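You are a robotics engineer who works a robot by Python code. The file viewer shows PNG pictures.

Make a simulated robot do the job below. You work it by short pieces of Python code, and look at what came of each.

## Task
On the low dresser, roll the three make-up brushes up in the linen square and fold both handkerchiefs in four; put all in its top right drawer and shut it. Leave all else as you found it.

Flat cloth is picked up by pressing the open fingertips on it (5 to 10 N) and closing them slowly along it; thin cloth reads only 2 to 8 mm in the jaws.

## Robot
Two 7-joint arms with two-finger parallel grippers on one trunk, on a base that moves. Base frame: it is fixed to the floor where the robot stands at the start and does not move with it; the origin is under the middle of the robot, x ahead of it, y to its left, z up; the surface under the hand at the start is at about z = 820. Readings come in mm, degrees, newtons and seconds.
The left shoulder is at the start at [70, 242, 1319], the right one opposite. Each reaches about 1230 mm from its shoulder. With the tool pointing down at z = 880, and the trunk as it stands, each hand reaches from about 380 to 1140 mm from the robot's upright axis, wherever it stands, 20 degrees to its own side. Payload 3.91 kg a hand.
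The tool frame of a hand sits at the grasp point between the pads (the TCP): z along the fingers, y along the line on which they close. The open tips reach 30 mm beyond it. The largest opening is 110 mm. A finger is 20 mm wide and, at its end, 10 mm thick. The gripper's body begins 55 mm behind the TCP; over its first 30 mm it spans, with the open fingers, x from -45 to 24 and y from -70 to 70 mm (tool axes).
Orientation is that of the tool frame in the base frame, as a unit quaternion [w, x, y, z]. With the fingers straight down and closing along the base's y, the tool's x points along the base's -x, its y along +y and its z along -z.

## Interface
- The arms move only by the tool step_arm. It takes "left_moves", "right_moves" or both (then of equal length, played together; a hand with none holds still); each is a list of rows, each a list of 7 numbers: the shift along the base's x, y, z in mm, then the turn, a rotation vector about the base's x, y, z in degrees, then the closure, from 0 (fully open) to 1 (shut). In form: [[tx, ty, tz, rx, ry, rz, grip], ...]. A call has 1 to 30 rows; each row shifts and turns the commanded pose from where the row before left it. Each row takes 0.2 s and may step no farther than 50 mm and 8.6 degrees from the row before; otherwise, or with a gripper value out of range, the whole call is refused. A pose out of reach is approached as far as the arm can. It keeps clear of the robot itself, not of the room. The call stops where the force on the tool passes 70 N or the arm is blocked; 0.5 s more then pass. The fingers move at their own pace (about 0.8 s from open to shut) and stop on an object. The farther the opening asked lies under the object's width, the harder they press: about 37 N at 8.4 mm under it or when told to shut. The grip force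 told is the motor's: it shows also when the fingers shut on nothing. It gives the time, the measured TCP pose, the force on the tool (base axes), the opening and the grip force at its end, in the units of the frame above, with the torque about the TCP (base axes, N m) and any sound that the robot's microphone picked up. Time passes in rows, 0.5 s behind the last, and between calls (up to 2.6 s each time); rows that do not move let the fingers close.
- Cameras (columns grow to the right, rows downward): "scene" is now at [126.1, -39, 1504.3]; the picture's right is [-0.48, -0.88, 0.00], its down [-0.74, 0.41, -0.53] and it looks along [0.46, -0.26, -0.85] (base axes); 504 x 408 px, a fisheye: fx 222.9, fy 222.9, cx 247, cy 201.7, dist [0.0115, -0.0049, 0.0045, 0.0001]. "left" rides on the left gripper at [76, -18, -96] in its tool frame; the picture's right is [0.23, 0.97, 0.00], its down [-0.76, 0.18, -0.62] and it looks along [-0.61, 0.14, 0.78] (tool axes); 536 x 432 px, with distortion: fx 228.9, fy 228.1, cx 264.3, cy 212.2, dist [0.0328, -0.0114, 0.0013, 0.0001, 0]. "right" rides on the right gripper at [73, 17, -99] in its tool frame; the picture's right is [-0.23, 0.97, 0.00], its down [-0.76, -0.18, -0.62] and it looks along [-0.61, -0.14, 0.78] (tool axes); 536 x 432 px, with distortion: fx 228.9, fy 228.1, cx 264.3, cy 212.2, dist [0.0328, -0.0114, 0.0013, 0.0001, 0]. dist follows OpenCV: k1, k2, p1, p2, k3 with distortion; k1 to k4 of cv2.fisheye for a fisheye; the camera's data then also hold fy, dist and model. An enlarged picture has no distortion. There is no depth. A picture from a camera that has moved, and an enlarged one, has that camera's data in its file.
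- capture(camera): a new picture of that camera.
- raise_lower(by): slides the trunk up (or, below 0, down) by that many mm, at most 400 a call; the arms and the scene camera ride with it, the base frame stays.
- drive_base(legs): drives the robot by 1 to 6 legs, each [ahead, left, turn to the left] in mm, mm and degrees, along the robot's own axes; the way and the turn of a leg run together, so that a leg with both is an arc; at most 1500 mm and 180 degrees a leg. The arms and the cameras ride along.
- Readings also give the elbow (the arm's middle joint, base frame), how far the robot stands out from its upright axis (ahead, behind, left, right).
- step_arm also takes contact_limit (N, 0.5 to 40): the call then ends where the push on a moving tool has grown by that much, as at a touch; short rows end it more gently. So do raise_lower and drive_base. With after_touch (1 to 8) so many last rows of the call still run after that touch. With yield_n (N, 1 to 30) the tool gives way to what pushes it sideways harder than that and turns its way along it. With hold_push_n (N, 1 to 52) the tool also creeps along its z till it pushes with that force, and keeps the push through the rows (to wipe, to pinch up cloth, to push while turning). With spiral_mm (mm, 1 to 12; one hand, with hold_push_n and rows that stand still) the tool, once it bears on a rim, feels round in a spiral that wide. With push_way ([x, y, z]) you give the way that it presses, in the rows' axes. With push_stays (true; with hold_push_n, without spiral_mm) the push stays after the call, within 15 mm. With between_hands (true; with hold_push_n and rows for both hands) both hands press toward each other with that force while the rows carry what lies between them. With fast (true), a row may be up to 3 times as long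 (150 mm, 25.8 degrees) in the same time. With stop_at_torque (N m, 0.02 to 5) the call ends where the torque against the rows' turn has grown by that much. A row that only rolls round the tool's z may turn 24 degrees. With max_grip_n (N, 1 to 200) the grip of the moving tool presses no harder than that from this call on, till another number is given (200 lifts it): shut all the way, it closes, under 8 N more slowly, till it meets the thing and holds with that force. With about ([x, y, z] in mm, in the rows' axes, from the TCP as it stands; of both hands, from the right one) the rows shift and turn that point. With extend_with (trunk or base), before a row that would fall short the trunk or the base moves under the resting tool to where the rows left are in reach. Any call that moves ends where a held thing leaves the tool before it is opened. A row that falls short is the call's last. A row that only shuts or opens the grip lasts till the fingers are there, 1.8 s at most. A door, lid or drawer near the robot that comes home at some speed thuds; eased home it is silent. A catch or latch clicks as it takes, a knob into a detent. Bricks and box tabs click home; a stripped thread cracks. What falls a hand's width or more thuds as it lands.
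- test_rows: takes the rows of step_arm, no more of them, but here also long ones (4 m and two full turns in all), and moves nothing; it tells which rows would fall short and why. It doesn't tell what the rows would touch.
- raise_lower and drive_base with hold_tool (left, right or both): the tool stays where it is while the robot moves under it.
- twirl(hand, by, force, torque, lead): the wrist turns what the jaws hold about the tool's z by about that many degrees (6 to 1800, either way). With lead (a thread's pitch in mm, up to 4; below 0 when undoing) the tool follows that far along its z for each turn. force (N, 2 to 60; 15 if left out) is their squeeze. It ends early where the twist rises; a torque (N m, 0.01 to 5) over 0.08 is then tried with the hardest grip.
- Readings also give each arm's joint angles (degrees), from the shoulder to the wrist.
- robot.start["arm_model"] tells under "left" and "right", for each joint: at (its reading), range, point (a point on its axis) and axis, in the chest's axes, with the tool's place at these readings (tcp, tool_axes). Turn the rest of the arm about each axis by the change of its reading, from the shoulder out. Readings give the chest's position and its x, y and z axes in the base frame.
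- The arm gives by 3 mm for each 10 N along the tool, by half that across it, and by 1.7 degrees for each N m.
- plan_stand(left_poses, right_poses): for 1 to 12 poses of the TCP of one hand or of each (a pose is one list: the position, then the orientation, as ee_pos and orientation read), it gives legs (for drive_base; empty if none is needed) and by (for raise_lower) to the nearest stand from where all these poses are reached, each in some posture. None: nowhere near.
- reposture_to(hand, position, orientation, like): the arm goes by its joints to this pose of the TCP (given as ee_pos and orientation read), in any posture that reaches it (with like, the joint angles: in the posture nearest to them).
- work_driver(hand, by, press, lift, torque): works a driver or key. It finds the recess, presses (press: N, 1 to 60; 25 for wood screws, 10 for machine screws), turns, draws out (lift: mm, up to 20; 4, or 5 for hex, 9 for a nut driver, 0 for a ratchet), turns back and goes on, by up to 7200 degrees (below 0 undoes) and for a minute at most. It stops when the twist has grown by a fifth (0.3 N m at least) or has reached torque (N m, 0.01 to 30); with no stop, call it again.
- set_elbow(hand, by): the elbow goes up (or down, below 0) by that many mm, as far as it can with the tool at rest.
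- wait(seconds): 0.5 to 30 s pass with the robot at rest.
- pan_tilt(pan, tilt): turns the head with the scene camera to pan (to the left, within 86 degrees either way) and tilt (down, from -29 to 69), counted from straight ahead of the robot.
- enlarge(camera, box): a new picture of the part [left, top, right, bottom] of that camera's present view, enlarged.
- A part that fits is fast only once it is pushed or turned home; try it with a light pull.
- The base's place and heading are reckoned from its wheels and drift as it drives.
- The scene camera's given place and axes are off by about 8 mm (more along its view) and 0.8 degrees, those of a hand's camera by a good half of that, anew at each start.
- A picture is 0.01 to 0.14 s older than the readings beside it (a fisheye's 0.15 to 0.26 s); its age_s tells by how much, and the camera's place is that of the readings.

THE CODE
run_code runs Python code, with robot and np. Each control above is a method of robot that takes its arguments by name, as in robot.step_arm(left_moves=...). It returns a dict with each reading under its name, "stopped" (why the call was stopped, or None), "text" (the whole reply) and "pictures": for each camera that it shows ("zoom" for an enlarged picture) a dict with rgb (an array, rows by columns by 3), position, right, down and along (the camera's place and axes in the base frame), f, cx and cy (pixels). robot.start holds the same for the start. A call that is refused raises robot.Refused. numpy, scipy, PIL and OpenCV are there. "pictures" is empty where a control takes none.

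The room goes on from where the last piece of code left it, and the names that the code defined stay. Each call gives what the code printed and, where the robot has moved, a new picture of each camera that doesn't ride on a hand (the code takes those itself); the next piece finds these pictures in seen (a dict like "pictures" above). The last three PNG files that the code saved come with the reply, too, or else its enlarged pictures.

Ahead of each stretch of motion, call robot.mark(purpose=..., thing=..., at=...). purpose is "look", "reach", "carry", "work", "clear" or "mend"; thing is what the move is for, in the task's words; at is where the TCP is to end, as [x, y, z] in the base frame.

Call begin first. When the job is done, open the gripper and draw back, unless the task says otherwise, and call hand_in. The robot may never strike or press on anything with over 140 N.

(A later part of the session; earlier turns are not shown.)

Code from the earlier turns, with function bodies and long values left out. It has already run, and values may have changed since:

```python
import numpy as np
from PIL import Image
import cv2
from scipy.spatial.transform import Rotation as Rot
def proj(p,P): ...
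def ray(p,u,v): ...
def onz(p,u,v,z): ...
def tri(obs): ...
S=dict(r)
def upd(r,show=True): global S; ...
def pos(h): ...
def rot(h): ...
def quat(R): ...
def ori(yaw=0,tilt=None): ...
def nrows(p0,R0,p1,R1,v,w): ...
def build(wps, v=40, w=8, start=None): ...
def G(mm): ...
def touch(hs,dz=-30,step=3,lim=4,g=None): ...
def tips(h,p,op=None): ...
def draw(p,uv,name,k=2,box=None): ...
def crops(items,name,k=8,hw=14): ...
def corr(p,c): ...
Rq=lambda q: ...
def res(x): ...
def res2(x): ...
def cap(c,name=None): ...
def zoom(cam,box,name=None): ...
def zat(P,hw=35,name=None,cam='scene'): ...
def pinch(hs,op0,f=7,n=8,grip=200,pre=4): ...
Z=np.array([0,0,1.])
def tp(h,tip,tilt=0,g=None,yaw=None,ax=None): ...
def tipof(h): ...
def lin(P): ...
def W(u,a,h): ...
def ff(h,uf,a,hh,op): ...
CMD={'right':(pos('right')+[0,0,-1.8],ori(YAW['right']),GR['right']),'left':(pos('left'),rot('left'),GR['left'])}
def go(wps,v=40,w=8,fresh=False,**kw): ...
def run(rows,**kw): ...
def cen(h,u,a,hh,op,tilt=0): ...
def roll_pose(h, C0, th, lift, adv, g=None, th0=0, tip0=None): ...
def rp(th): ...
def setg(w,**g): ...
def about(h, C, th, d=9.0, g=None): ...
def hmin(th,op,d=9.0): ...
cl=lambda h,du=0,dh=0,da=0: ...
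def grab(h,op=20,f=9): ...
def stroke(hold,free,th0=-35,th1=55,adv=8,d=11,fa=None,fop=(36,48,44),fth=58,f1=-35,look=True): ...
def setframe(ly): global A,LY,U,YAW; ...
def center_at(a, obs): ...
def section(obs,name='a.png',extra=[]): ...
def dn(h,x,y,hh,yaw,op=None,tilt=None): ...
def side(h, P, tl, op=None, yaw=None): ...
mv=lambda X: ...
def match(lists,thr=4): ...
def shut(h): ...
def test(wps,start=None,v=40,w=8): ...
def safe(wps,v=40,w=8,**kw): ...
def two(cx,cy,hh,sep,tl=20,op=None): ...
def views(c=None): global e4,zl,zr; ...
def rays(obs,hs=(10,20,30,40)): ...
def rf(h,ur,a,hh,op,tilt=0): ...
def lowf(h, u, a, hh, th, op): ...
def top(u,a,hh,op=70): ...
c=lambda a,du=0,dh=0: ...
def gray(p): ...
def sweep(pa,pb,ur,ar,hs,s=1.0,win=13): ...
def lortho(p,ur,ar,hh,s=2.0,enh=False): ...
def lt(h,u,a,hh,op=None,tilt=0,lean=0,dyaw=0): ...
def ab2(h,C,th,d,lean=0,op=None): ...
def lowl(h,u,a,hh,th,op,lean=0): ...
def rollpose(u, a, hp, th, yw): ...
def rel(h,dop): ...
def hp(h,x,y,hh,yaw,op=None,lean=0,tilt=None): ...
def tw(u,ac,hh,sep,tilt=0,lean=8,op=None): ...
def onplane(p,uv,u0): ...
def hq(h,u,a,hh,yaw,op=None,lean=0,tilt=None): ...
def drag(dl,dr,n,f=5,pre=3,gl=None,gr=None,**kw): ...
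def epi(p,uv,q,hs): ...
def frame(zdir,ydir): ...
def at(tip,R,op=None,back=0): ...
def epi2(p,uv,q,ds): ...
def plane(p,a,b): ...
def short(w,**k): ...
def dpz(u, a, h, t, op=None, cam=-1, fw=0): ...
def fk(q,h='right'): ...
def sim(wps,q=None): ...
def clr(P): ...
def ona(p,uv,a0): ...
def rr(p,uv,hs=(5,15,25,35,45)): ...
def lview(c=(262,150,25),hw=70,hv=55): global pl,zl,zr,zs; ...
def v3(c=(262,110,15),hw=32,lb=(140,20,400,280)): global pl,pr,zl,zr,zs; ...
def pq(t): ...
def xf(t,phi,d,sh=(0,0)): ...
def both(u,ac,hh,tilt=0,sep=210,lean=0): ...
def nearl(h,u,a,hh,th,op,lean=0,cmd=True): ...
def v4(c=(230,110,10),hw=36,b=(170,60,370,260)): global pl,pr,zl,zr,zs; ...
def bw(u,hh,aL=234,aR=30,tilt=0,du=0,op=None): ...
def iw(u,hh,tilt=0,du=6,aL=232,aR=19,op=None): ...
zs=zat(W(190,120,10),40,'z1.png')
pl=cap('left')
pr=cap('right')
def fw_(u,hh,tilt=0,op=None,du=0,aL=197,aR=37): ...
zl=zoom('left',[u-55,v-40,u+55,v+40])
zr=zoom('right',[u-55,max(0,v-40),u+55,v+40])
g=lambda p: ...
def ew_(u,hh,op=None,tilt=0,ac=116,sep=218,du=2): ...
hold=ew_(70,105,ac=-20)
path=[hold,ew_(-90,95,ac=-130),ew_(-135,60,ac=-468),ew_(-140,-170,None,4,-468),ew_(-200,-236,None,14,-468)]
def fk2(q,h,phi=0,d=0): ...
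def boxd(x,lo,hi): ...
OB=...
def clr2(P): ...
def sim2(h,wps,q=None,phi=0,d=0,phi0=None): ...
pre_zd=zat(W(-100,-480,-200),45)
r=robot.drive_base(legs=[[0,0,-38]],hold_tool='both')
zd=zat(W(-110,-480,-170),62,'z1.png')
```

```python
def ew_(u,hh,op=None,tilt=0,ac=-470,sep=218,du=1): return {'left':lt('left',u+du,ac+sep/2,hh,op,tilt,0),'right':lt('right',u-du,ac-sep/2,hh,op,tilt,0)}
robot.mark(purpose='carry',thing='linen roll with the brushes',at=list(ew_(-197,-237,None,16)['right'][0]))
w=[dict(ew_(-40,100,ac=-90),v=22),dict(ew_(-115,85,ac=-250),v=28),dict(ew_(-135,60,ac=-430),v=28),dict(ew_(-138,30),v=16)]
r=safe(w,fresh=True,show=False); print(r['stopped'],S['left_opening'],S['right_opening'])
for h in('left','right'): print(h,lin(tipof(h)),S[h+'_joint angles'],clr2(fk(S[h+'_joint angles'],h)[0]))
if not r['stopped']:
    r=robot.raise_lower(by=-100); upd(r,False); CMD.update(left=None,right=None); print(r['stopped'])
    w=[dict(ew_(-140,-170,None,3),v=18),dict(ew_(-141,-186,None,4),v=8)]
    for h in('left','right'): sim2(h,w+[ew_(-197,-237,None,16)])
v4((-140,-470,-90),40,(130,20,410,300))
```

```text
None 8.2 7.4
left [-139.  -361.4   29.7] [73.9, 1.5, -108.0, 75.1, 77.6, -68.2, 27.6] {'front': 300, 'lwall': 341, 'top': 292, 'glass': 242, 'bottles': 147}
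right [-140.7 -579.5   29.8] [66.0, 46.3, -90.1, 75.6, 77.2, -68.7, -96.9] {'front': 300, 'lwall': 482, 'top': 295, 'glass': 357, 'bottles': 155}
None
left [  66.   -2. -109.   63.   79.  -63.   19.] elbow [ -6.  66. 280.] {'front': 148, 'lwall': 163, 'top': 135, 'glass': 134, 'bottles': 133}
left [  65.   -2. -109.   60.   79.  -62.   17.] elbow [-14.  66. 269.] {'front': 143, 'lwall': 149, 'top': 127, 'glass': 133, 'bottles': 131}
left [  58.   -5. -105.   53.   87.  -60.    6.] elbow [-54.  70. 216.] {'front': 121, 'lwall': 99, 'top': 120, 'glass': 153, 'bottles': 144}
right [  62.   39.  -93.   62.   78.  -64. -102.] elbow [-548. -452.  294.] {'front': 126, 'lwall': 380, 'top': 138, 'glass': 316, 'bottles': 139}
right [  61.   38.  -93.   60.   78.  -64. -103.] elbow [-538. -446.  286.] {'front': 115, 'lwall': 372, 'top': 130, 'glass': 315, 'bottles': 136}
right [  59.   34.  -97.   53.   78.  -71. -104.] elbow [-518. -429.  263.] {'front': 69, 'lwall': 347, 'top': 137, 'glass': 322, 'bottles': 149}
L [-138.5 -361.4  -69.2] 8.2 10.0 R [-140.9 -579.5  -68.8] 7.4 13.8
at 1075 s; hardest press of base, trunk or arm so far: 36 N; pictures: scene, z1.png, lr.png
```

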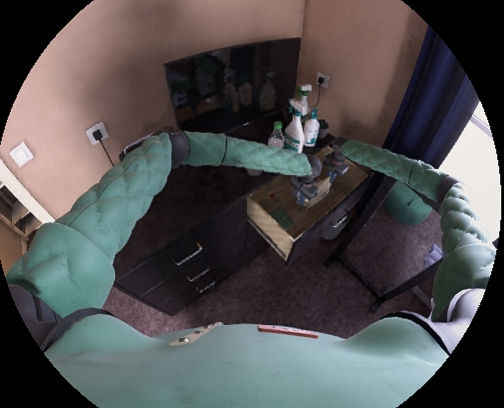

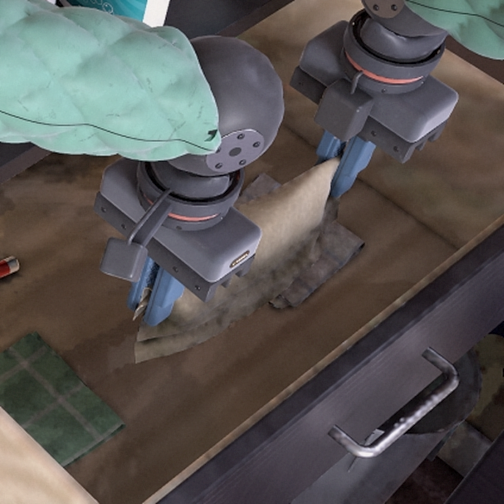

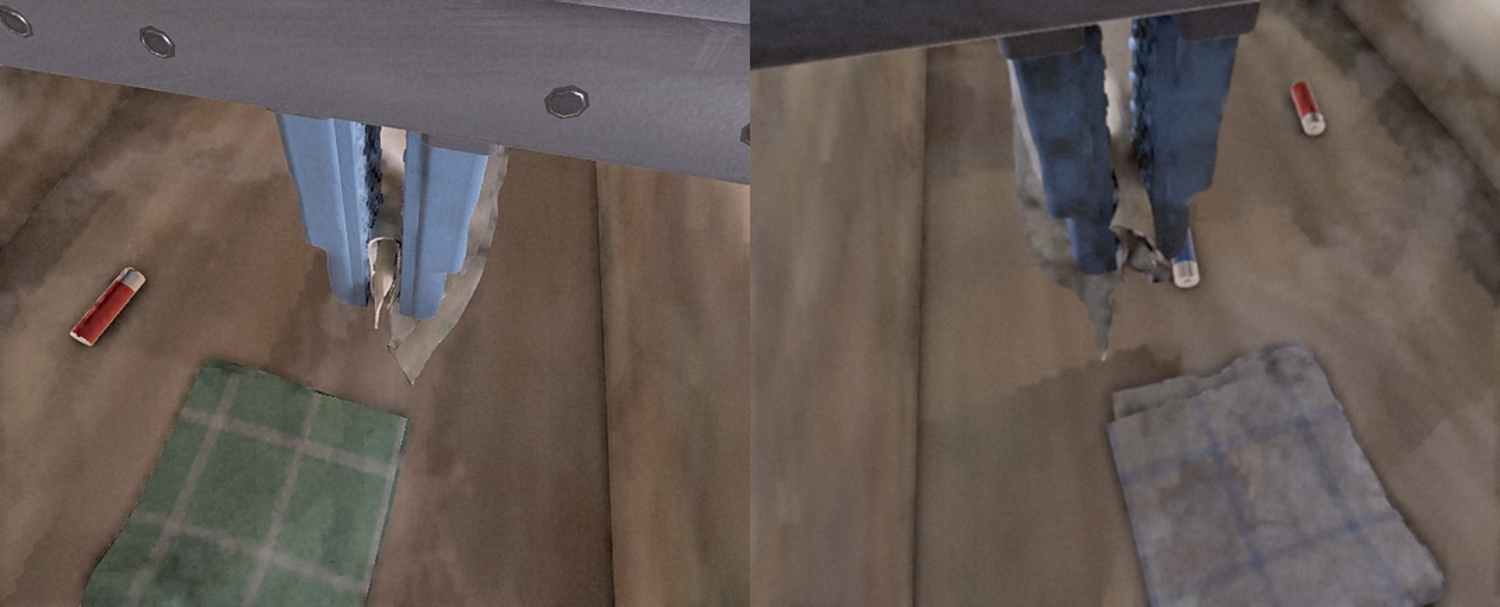

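```python
r=safe([dict(ew_(-136,-165,None,0),v=18),dict(ew_(-137,-194,None,0),v=8)],fresh=True,show=False); print(r['stopped'])
def v5(c=(-170,-470,-215),hw=30,b=(150,20,390,260)):
    global zs,zl,zr,pl,pr
    zs=zat(W(*c),hw); Image.fromarray((255*(zs['rgb']/255.)**0.65).astype(np.uint8)).resize((756,756),Image.BICUBIC).save('z1.png')
    pl=cap('left'); pr=cap('right'); zl=zoom('left',b); zr=zoom('right',b)
    g=lambda p:(255*(p['rgb']/255.)**0.55).astype(np.uint8)[::-1,::-1]
    Image.fromarray(np.hstack([g(zl),g(zr)])).resize((1500,607),Image.BICUBIC).save('lr.png')
    print('L',lin(tipof('left')).round(1),S['left_opening'],S['left_force'],'R',lin(tipof('right')).round(1),S['right_opening'],S['right_force'])
    print([clr2(fk(S[h+'_joint angles'],h)[0]) for h in('left','right')])
v5()
```

```text
None
L [-136.1 -360.8 -195. ] 8.2 [0.1, 0.0, -0.3] R [-136.6 -579.3 -194.6] 7.4 [-0.4, -1.2, 0.7]
[{'front': 127, 'lwall': 148, 'top': 139, 'glass': 143, 'bottles': 146}, {'front': 107, 'lwall': 370, 'top': 144, 'glass': 319, 'bottles': 150}]
at 1078 s; hardest press of base, trunk or arm so far: 36 N; pictures: scene, z1.png, lr.png
```

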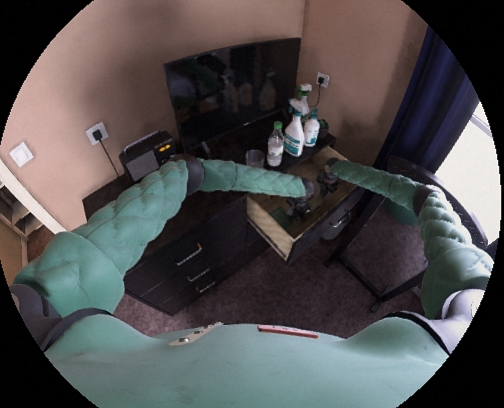

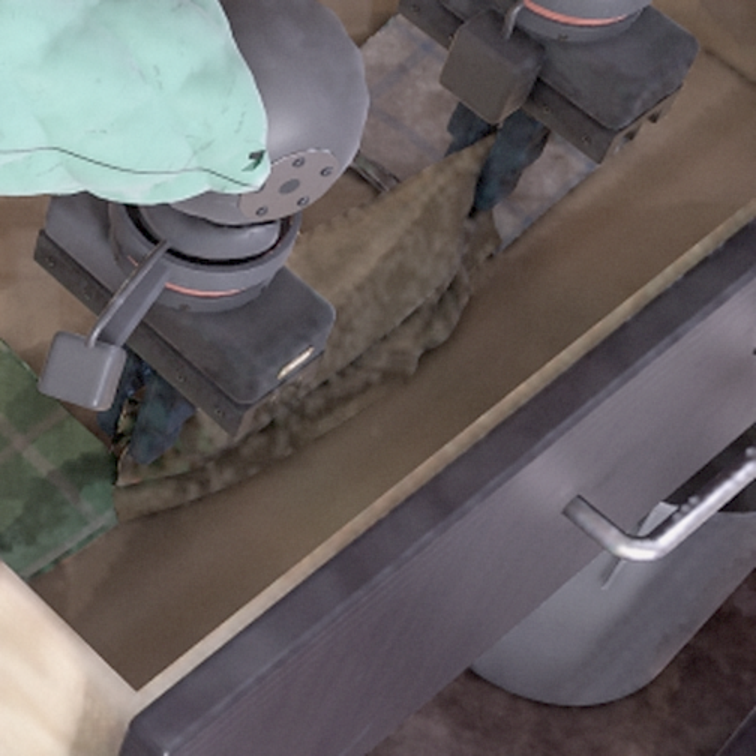

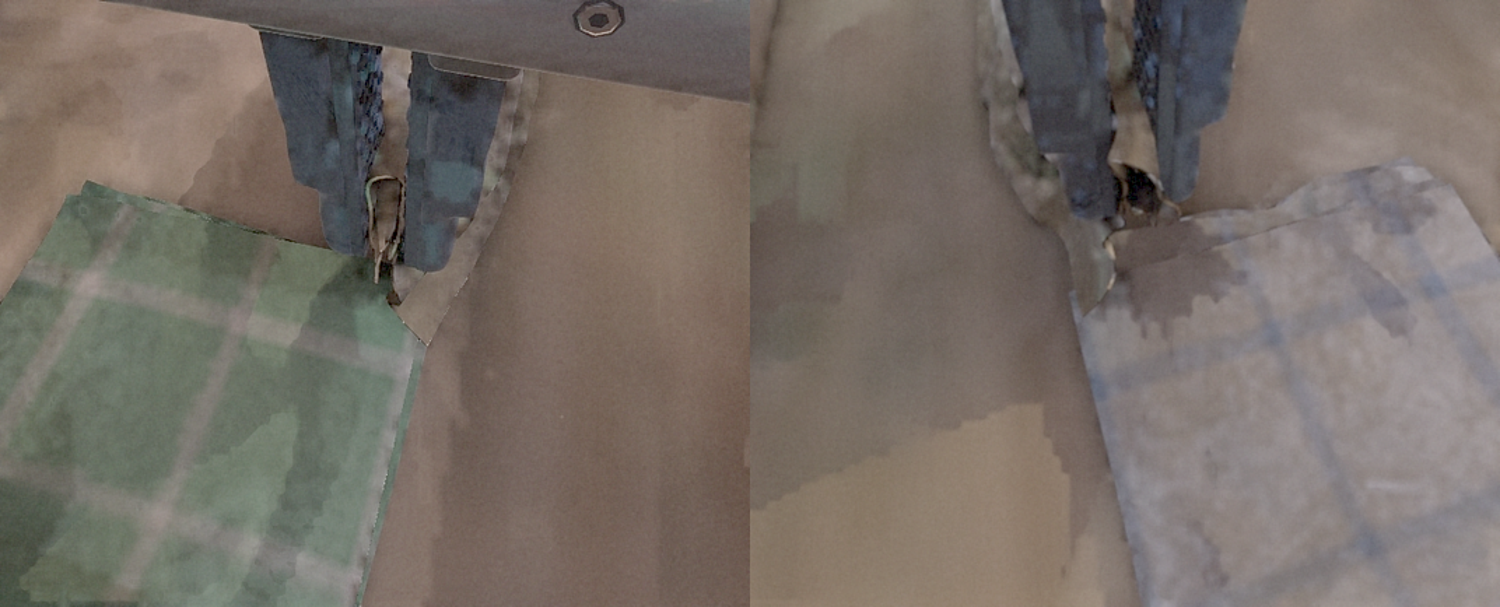

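```python
def unflip(x,y,right=False): 
    x=x*1072/1500-(536 if right else 0); y=y*434/607; return 535-x,433-y
for nm,ob in [('L corner',[(zs,117/1.5,520/1.5),(zl,*unflip(428,345))]),('R corner',[(zs,497/1.5,252/1.5),(zr,*unflip(1085,315,True))])]:
    X,e=tri(ob); print(nm,lin(X).round(0),np.round(e,1))
for uv in [(250,478),(340,412),(415,372),(455,330)]: print([tuple(lin(onz(zs,uv[0]/1.5,uv[1]/1.5,820+hh))[:2].round()) for hh in(-240,-230,-220)])
for uv in [(470,275),(510,200),(533,110)]: print([tuple(lin(onz(zl,*unflip(*uv),820+hh))[:2].round()) for hh in(-240,-230,-220)])
```

```text
L corner [-149. -346. -232.] [1.4 1.4]
R corner [-152. -593. -240.] [0.1 0.1]
[(np.float64(-167.0), np.float64(-411.0)), (np.float64(-170.0), np.float64(-404.0)), (np.float64(-173.0), np.float64(-398.0))]
[(np.float64(-168.0), np.float64(-468.0)), (np.float64(-171.0), np.float64(-461.0)), (np.float64(-174.0), np.float64(-454.0))]
[(np.float64(-174.0), np.float64(-511.0)), (np.float64(-177.0), np.float64(-504.0)), (np.float64(-180.0), np.float64(-496.0))]
[(np.float64(-170.0), np.float64(-543.0)), (np.float64(-173.0), np.float64(-535.0)), (np.float64(-176.0), np.float64(-528.0))]
[(np.float64(-158.0), np.float64(-375.0)), (np.float64(-158.0), np.float64(-370.0)), (np.float64(-158.0), np.float64(-365.0))]
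[(np.float64(-168.0), np.float64(-405.0)), (np.float64(-167.0), np.float64(-399.0)), (np.float64(-166.0), np.float64(-392.0))]
[(np.float64(-172.0), np.float64(-448.0)), (np.float64(-171.0), np.float64(-439.0)), (np.float64(-170.0), np.float64(-430.0))]
at 1078 s; hardest press of base, trunk or arm so far: 36 N; pictures: none, as the robot has not moved
```

```python
w=[dict(ew_(-143,-202,None,1),v=5),dict(ew_(-160,-207,None,4),v=6),dict(ew_(-180,-216,None,9),v=7)]
r=safe(w,fresh=True,show=False); print(r['stopped'])
v5((-180,-470,-220))
```

```text
None
L [-178.7 -361.1 -215.9] 7.8 [0.1, -0.2, -0.3] R [-182.1 -579.1 -216.5] 7.4 [-0.7, -0.9, 0.9]
[{'front': 112, 'lwall': 125, 'top': 136, 'glass': 154, 'bottles': 155}, {'front': 84, 'lwall': 361, 'top': 149, 'glass': 324, 'bottles': 159}]
at 1080 s; hardest press of base, trunk or arm so far: 36 N; pictures: scene, z1.png, lr.png
```

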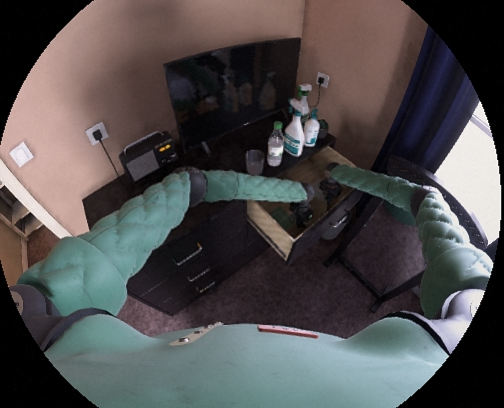

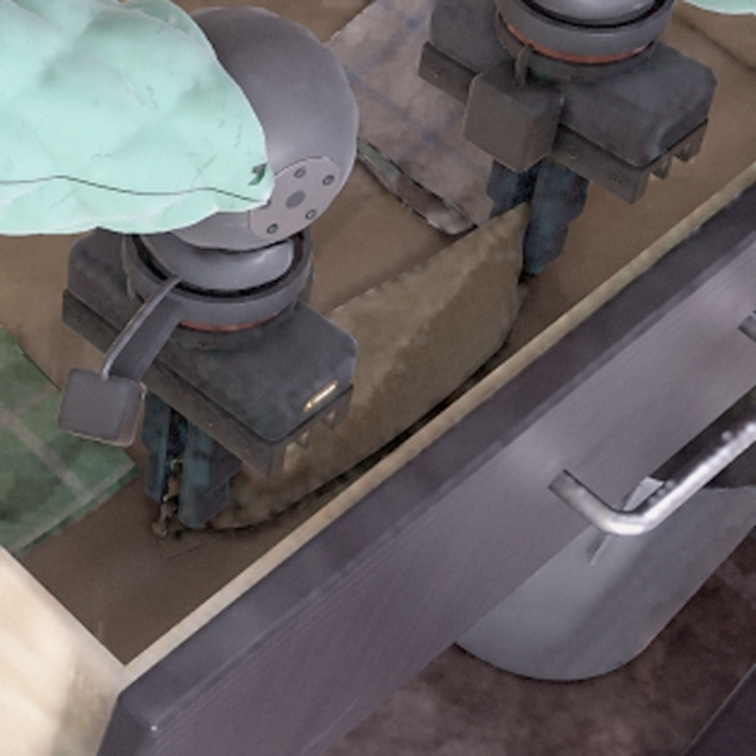

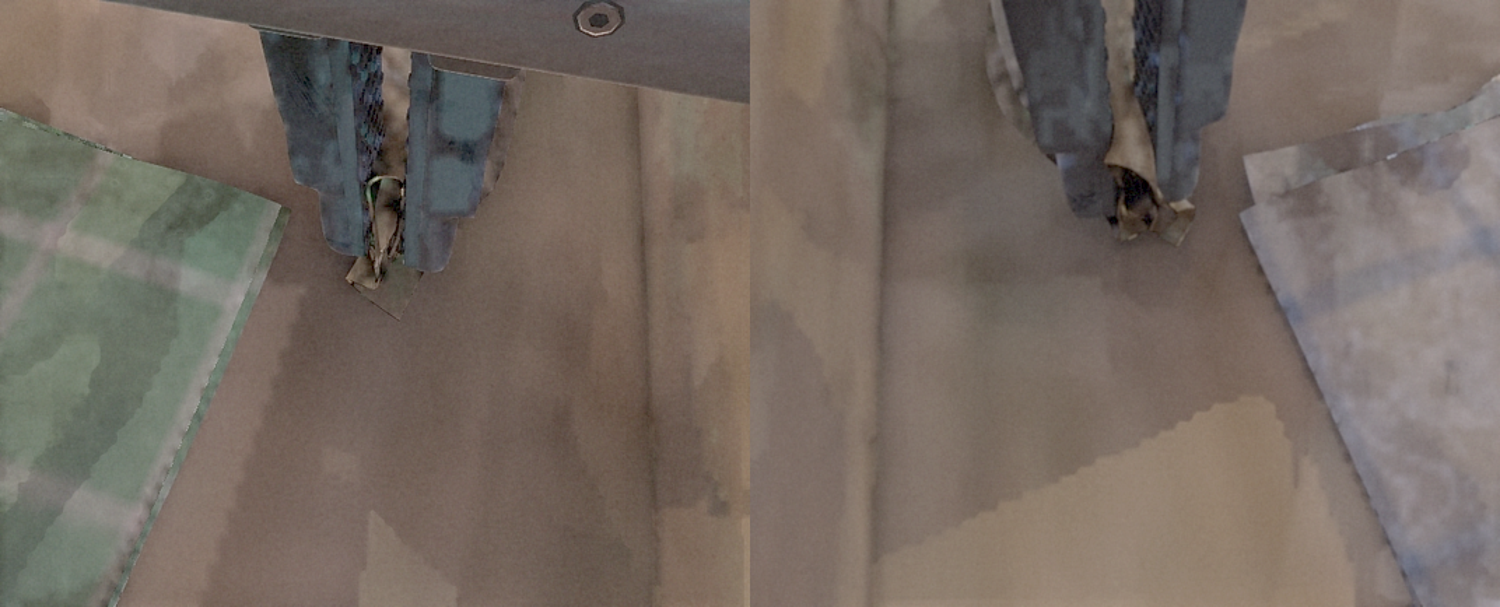

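```python
print([lin(onz(zl,*unflip(*uv),820-240)).round() for uv in[(638,100),(650,400)]],[lin(onz(zr,*unflip(*uv,True),820-240)).round() for uv in[(888,50),(878,480)]])
w=[dict(ew_(-193,-222,None,13),v=5)]
r=safe(w,fresh=True,show=False); print(r['stopped'])
r=go([ew_(-198,-234,None,16)],v=3,contact_limit=3,show=False); print(r['stopped'])
v5((-180,-470,-220))
```

```text
[array([-256., -453., -240.]), array([-256., -346., -240.])] [array([-257., -480., -240.]), array([-255., -623., -240.])]
None
stopped in row 5 (right hand): the force on the tool changed by as much as was asked; the commanded pose now lies on the row's line, as far along as the tool got
L [-197.6 -360.7 -232.6] 7.8 [0.0, 0.2, -0.1] R [-197.8 -578.9 -232.8] 7.4 [-1.1, -1.3, 2.7]
[{'front': 115, 'lwall': 103, 'top': 125, 'glass': 155, 'bottles': 150}, {'front': 75, 'lwall': 351, 'top': 140, 'glass': 320, 'bottles': 151}]
at 1083 s; hardest press of base, trunk or arm so far: 36 N; pictures: scene, z1.png, lr.png
```

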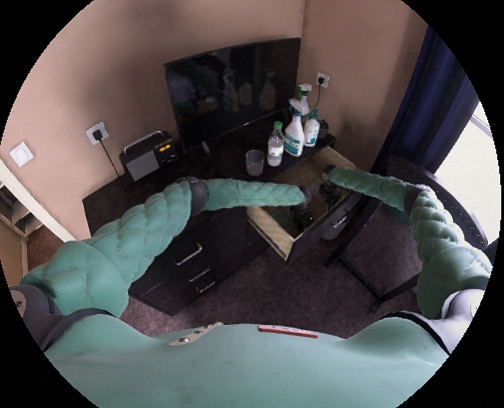

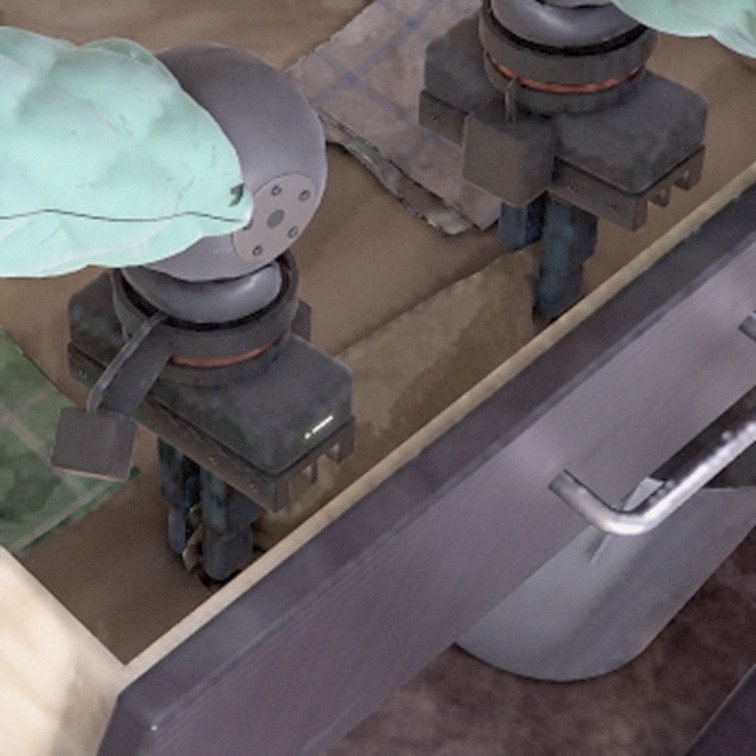

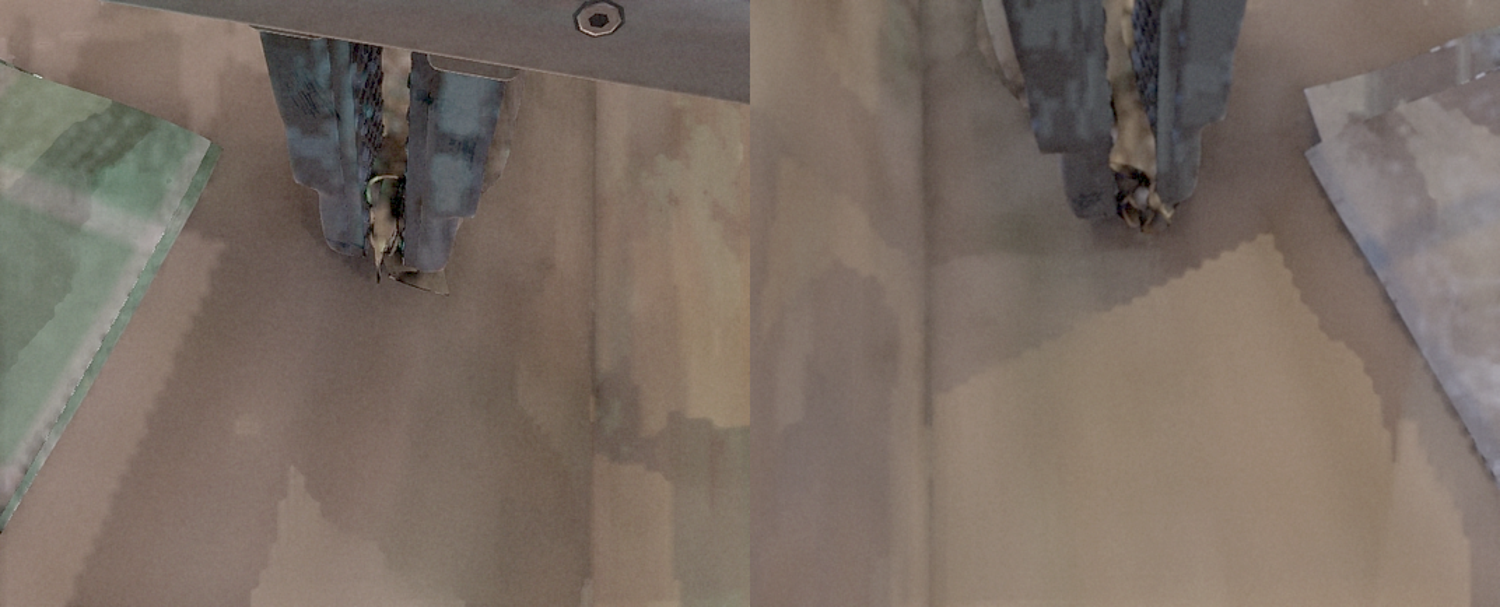

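```python
robot.mark(purpose='clear',thing='linen roll with the brushes',at=list(ew_(-150,-120,40,4,sep=300)['right'][0]))
w=[dict(ew_(-196,-228.5,28,16,du=0),n=4),dict(ew_(-193,-222,32,15,sep=262,du=0),v=6),dict(ew_(-180,-185,36,12,sep=286,du=0),v=12),dict(ew_(-150,-130,50,8,sep=290,du=0),v=20)]
r=safe(w,fresh=True,show=False); print(r['stopped'])
v5((-180,-470,-220),34,(110,0,430,300))
Image.fromarray(np.hstack([lortho(pl,(-270,-110),(-500,-310),-228,s=3.6,enh=True),lortho(pr,(-270,-110),(-630,-440),-228,s=3.6,enh=True)])).save('o.png')
```

```text
None
L [-149.8 -325.6 -129.8] 49.5 [0.0, 0.3, -0.3] R [-150.7 -614.9 -130.3] 50.3 [-1.2, -1.2, 0.7]
[{'front': 177, 'lwall': 180, 'top': 154, 'glass': 135, 'bottles': 140}, {'front': 165, 'lwall': 421, 'top': 157, 'glass': 341, 'bottles': 135}]
at 1087 s; hardest press of base, trunk or arm so far: 36 N; pictures: scene, z1.png, lr.png, o.png
```

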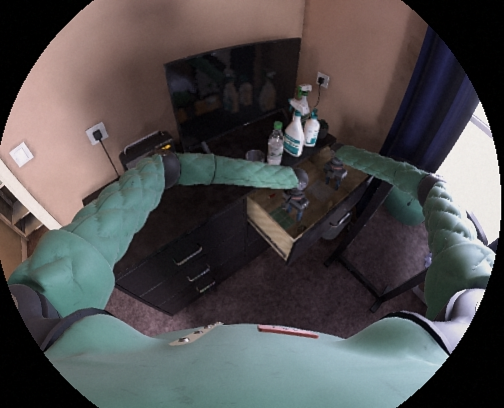

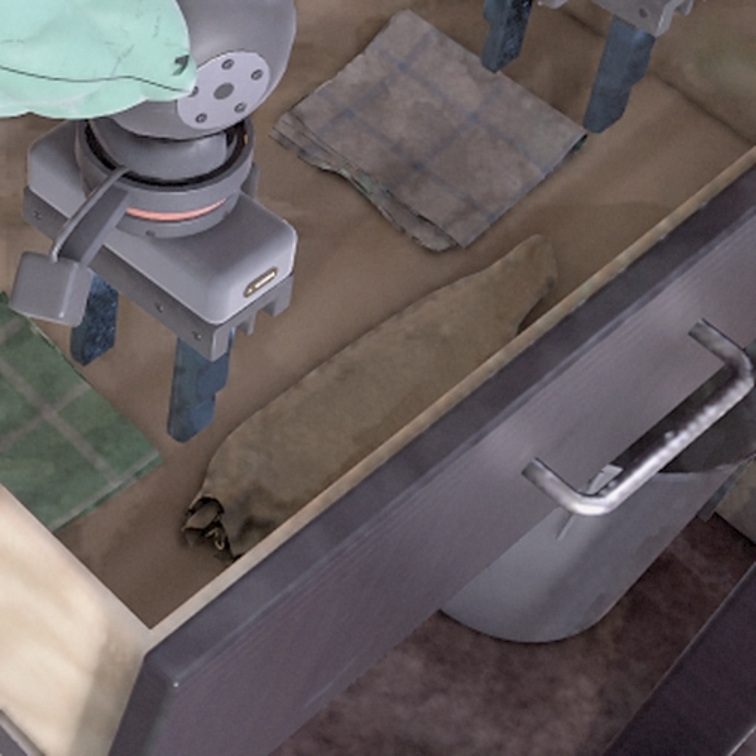

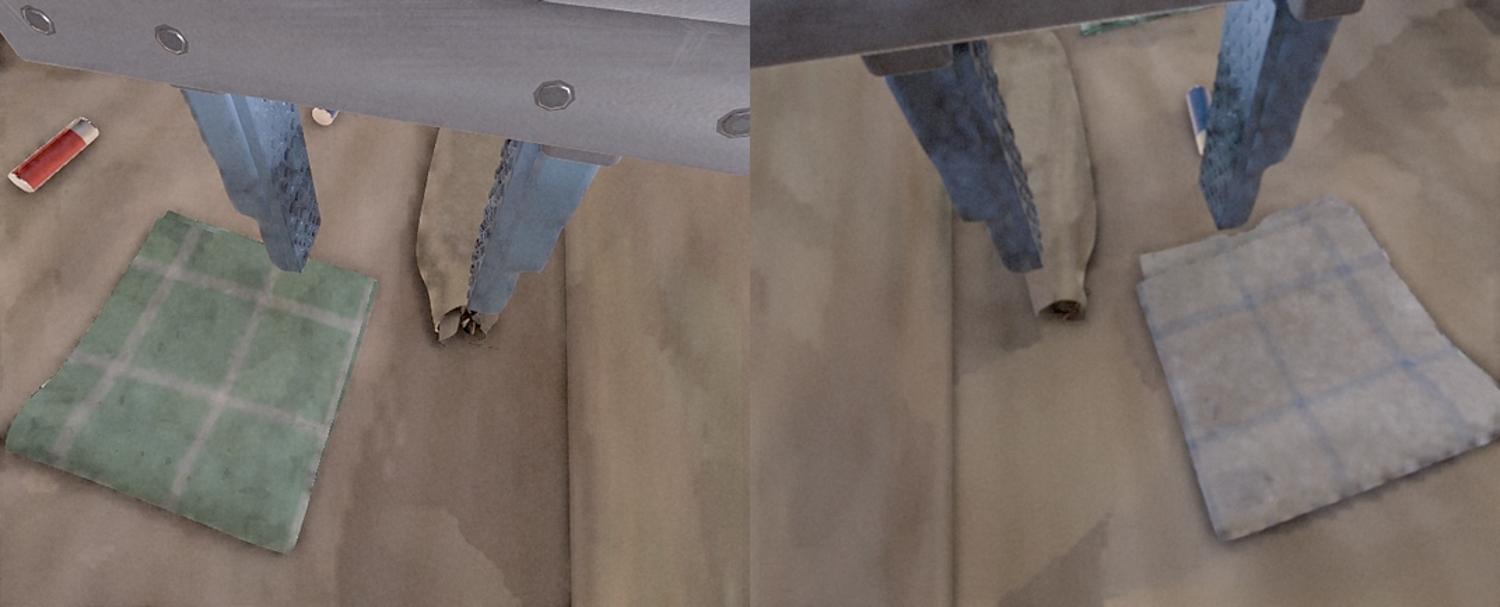

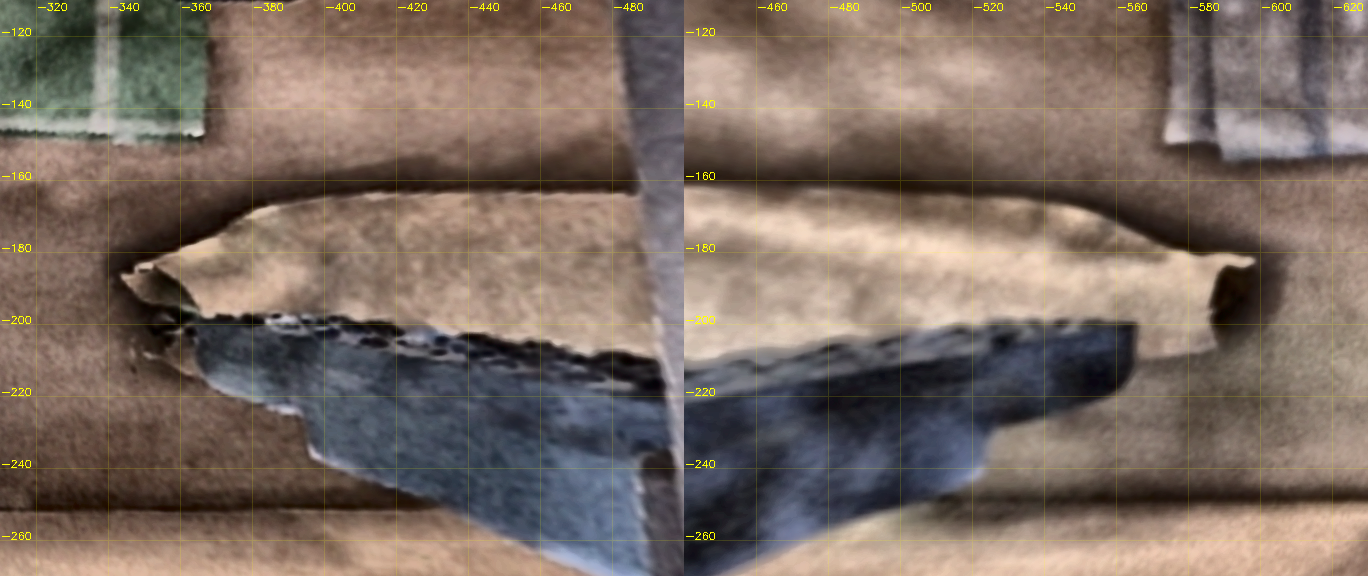

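```python
w=[{'left':lt('left',-190,-320,10,90,0,0),'right':lt('right',-205,-590,20,84,-8,0),'v':28}]
for h in('left','right'): sim2(h,w)
r=safe(w,show=False); print(r['stopped'])
pl=cap('left'); pr=cap('right'); zs=zat(W(-140,-480,-200),52)
Image.fromarray((255*(zs['rgb']/255.)**0.7).astype(np.uint8)).resize((756,756),Image.BICUBIC).save('z1.png')
u,v=proj(pr,W(-195,-470,-228)); zr=zoom('right',[u-100,max(0,v-90),u+100,v+80]); u,v=proj(pl,W(-195,-420,-228)); zl=zoom('left',[u-100,max(0,v-90),u+100,v+80])
g=lambda p:(255*(p['rgb']/255.)**0.65).astype(np.uint8)[::-1,::-1]
Image.fromarray(np.hstack([g(zl),g(zr)])).resize((1500,607),Image.BICUBIC).save('lr.png')
Image.fromarray(np.vstack([lortho(p_,(-270,-120),(-630,-320),-228,s=3,enh=True) for p_ in(zl,zr)])).save('o.png')
```

```text
left [  78.    4. -105.   88.   77.  -73.   36.] elbow [ 59.  87. 380.] {'front': 260, 'lwall': 303, 'top': 295, 'glass': 239, 'bottles': 194}
right [ 68.  58. -87.  88.  80. -65. -98.] elbow [-703. -493.  388.] {'front': 260, 'lwall': 482, 'top': 334, 'glass': 416, 'bottles': 245}
None
at 1088 s; hardest press of base, trunk or arm so far: 36 N; pictures: scene, z1.png, lr.png, o.png
```

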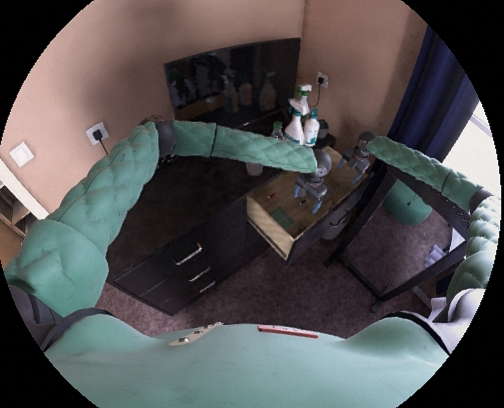

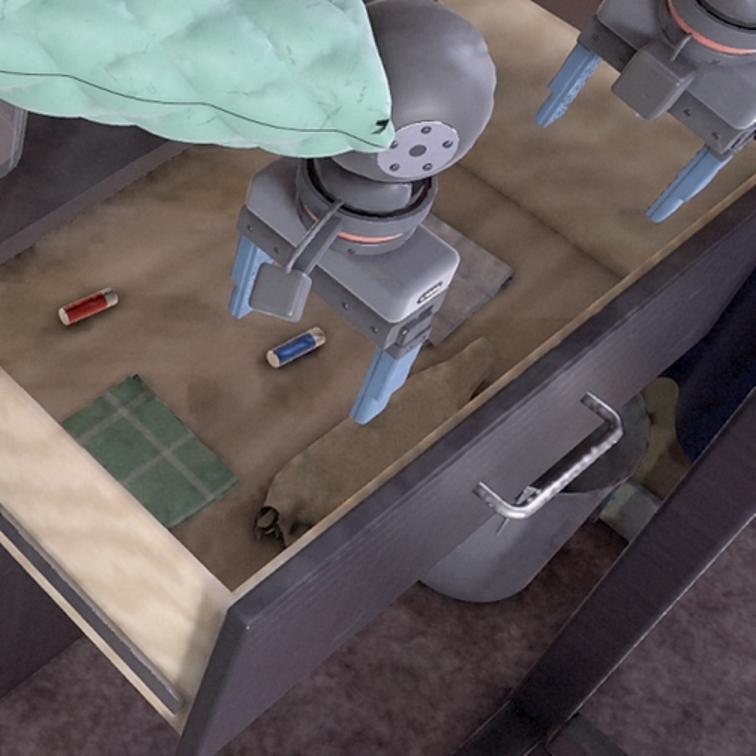

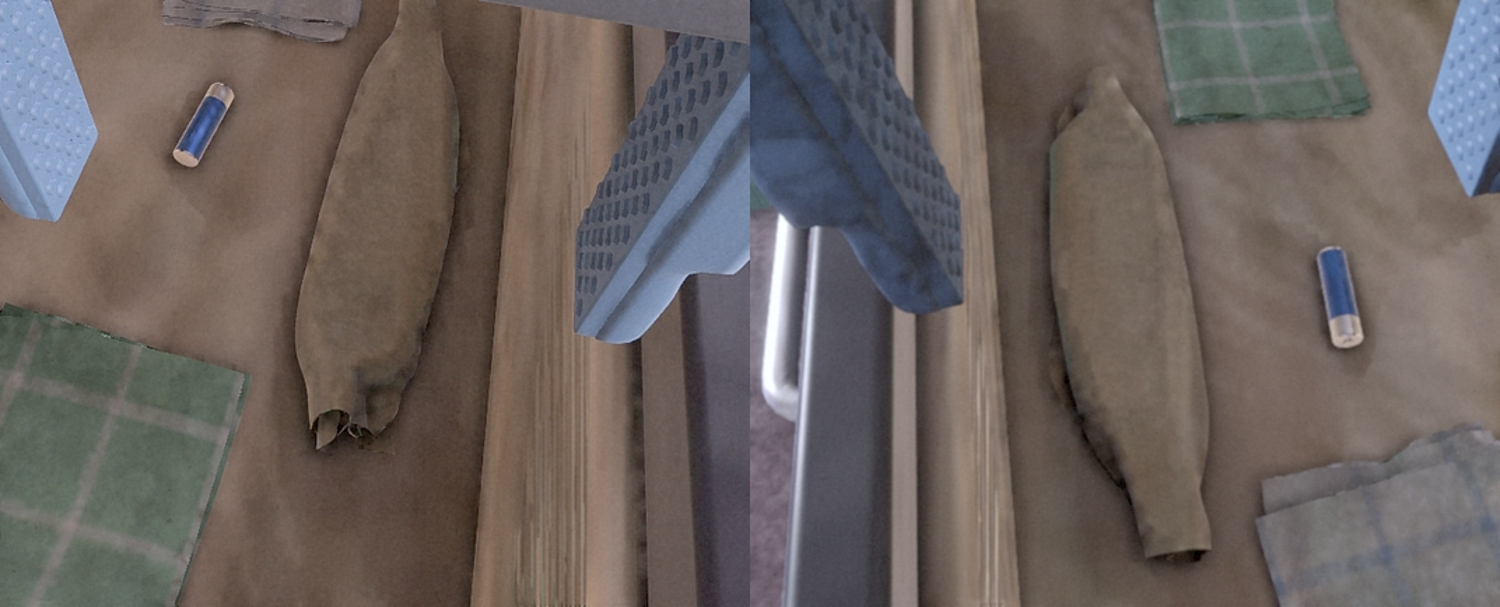

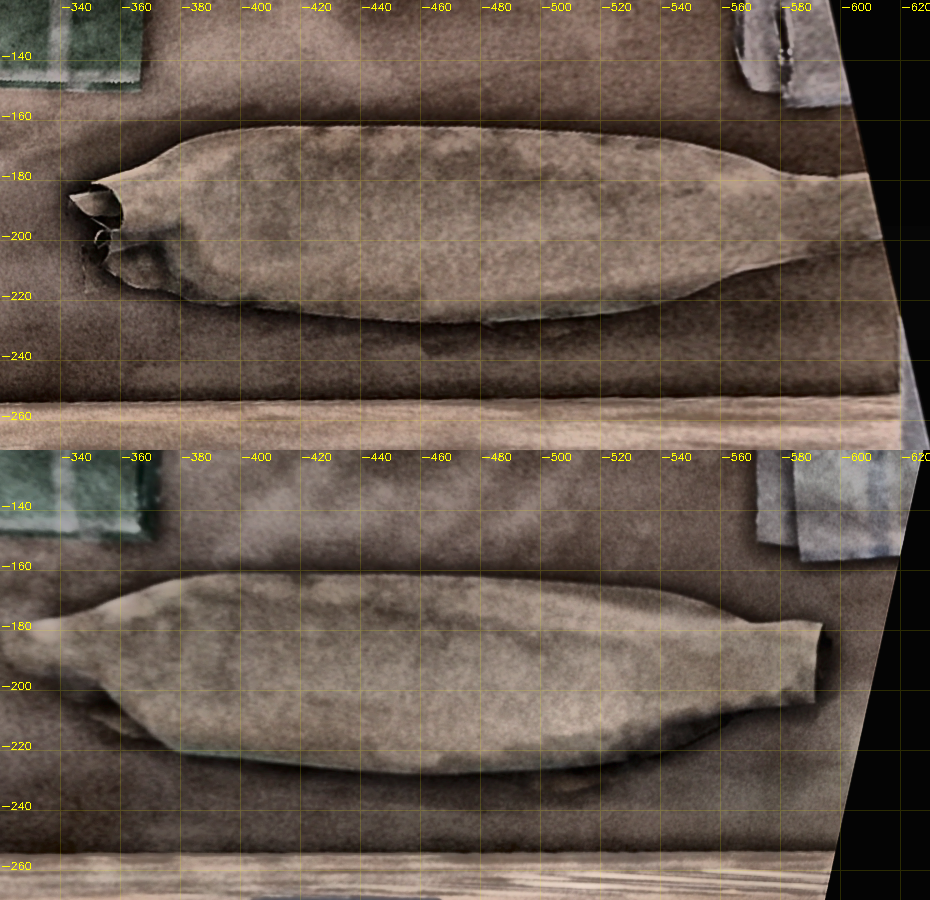

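```python
ims=[]
for cam,p_,c in(('right',pr,(-228,-515,-238)),('left',pl,(-228,-500,-238)),('left',pl,(-222,-400,-238))):
    u,v=proj(p_,W(*c)); acc=None
    for i in range(4):
        z=zoom(cam,[u-36,v-30,u+36,v+30]); acc=z['rgb'].astype(float) if acc is None else acc+z['rgb']
    z=dict(z); im=acc/4; lo,hi=np.percentile(im,0.5),np.percentile(im,97); z['rgb']=(255*np.clip((im-lo)/(hi-lo),0,1)**0.7).astype(np.uint8)
    ims.append(z['rgb'][::-1,::-1])
Image.fromarray(np.hstack(ims)).save('lr.png')
```

```text
at 1088 s; hardest press of base, trunk or arm so far: 36 N; pictures: lr.png
```

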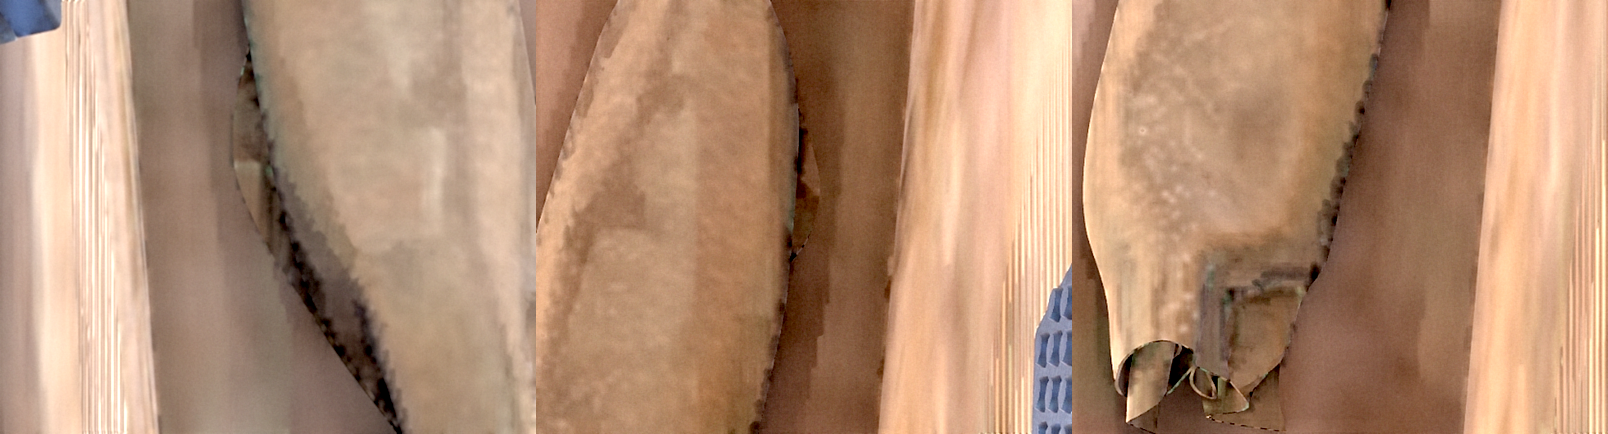

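```python
za=zoom('scene',[320,120,500,300],'z1.png'); pl=cap('left','l.png')
Image.fromarray((255*(zd['rgb']/255.)**0.7).astype(np.uint8)).save('z2.png')
print(lin(za['position']),lin(zd['position']),lin(pl['position']))
```

```text
[-454.1  176.4  700.1] [-445.1  183.8  800.8] [-204.9 -252.7  140.9]
at 1088 s; hardest press of base, trunk or arm so far: 36 N; pictures: z1.png, l.png, z2.png
```

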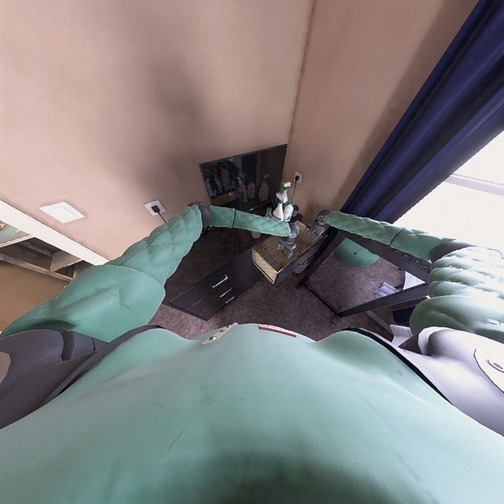

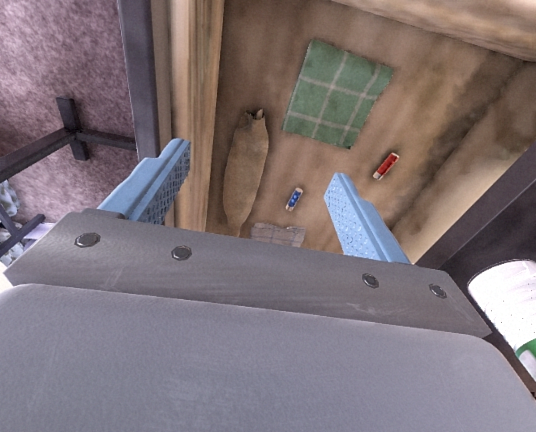

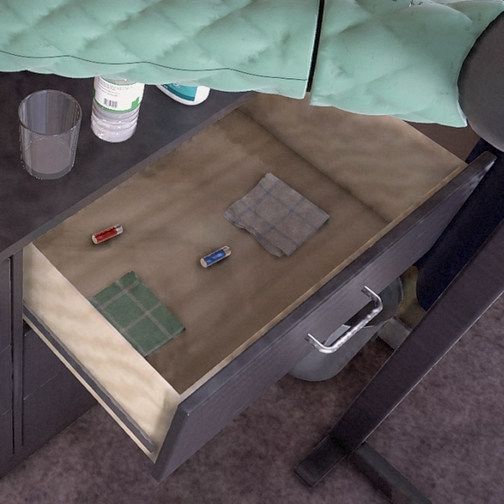

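```python
F=onz(zd,340,440,30); print('foot',lin(F))
sc_=cap('scene'); u,v=proj(sc_,F+[0,0,600]); zk=zoom('scene',[u-50,v-50,u+70,v+70])
im=(255*(zk['rgb']/255.)**0.55).astype(np.uint8).copy()
for z_ in (300,400,500,600,700,800):
    x,y=proj(zk,np.array([F[0],F[1],z_])); cv2.circle(im,(int(x),int(y)),3,(255,0,0),-1); cv2.putText(im,str(z_),(int(x)+5,int(y)),0,0.4,(255,255,0),1)
Image.fromarray(im).resize((900,900),Image.BICUBIC).save('z1.png')
Image.fromarray((255*(lortho(sc_,(-800,0),(-1000,-200),-80,s=1.1)/255.)**0.6).astype(np.uint8)).save('o.png')
```

```text
foot [-368.1 -729.2 -790. ]
at 1088 s; hardest press of base, trunk or arm so far: 36 N; pictures: z1.png, o.png
```

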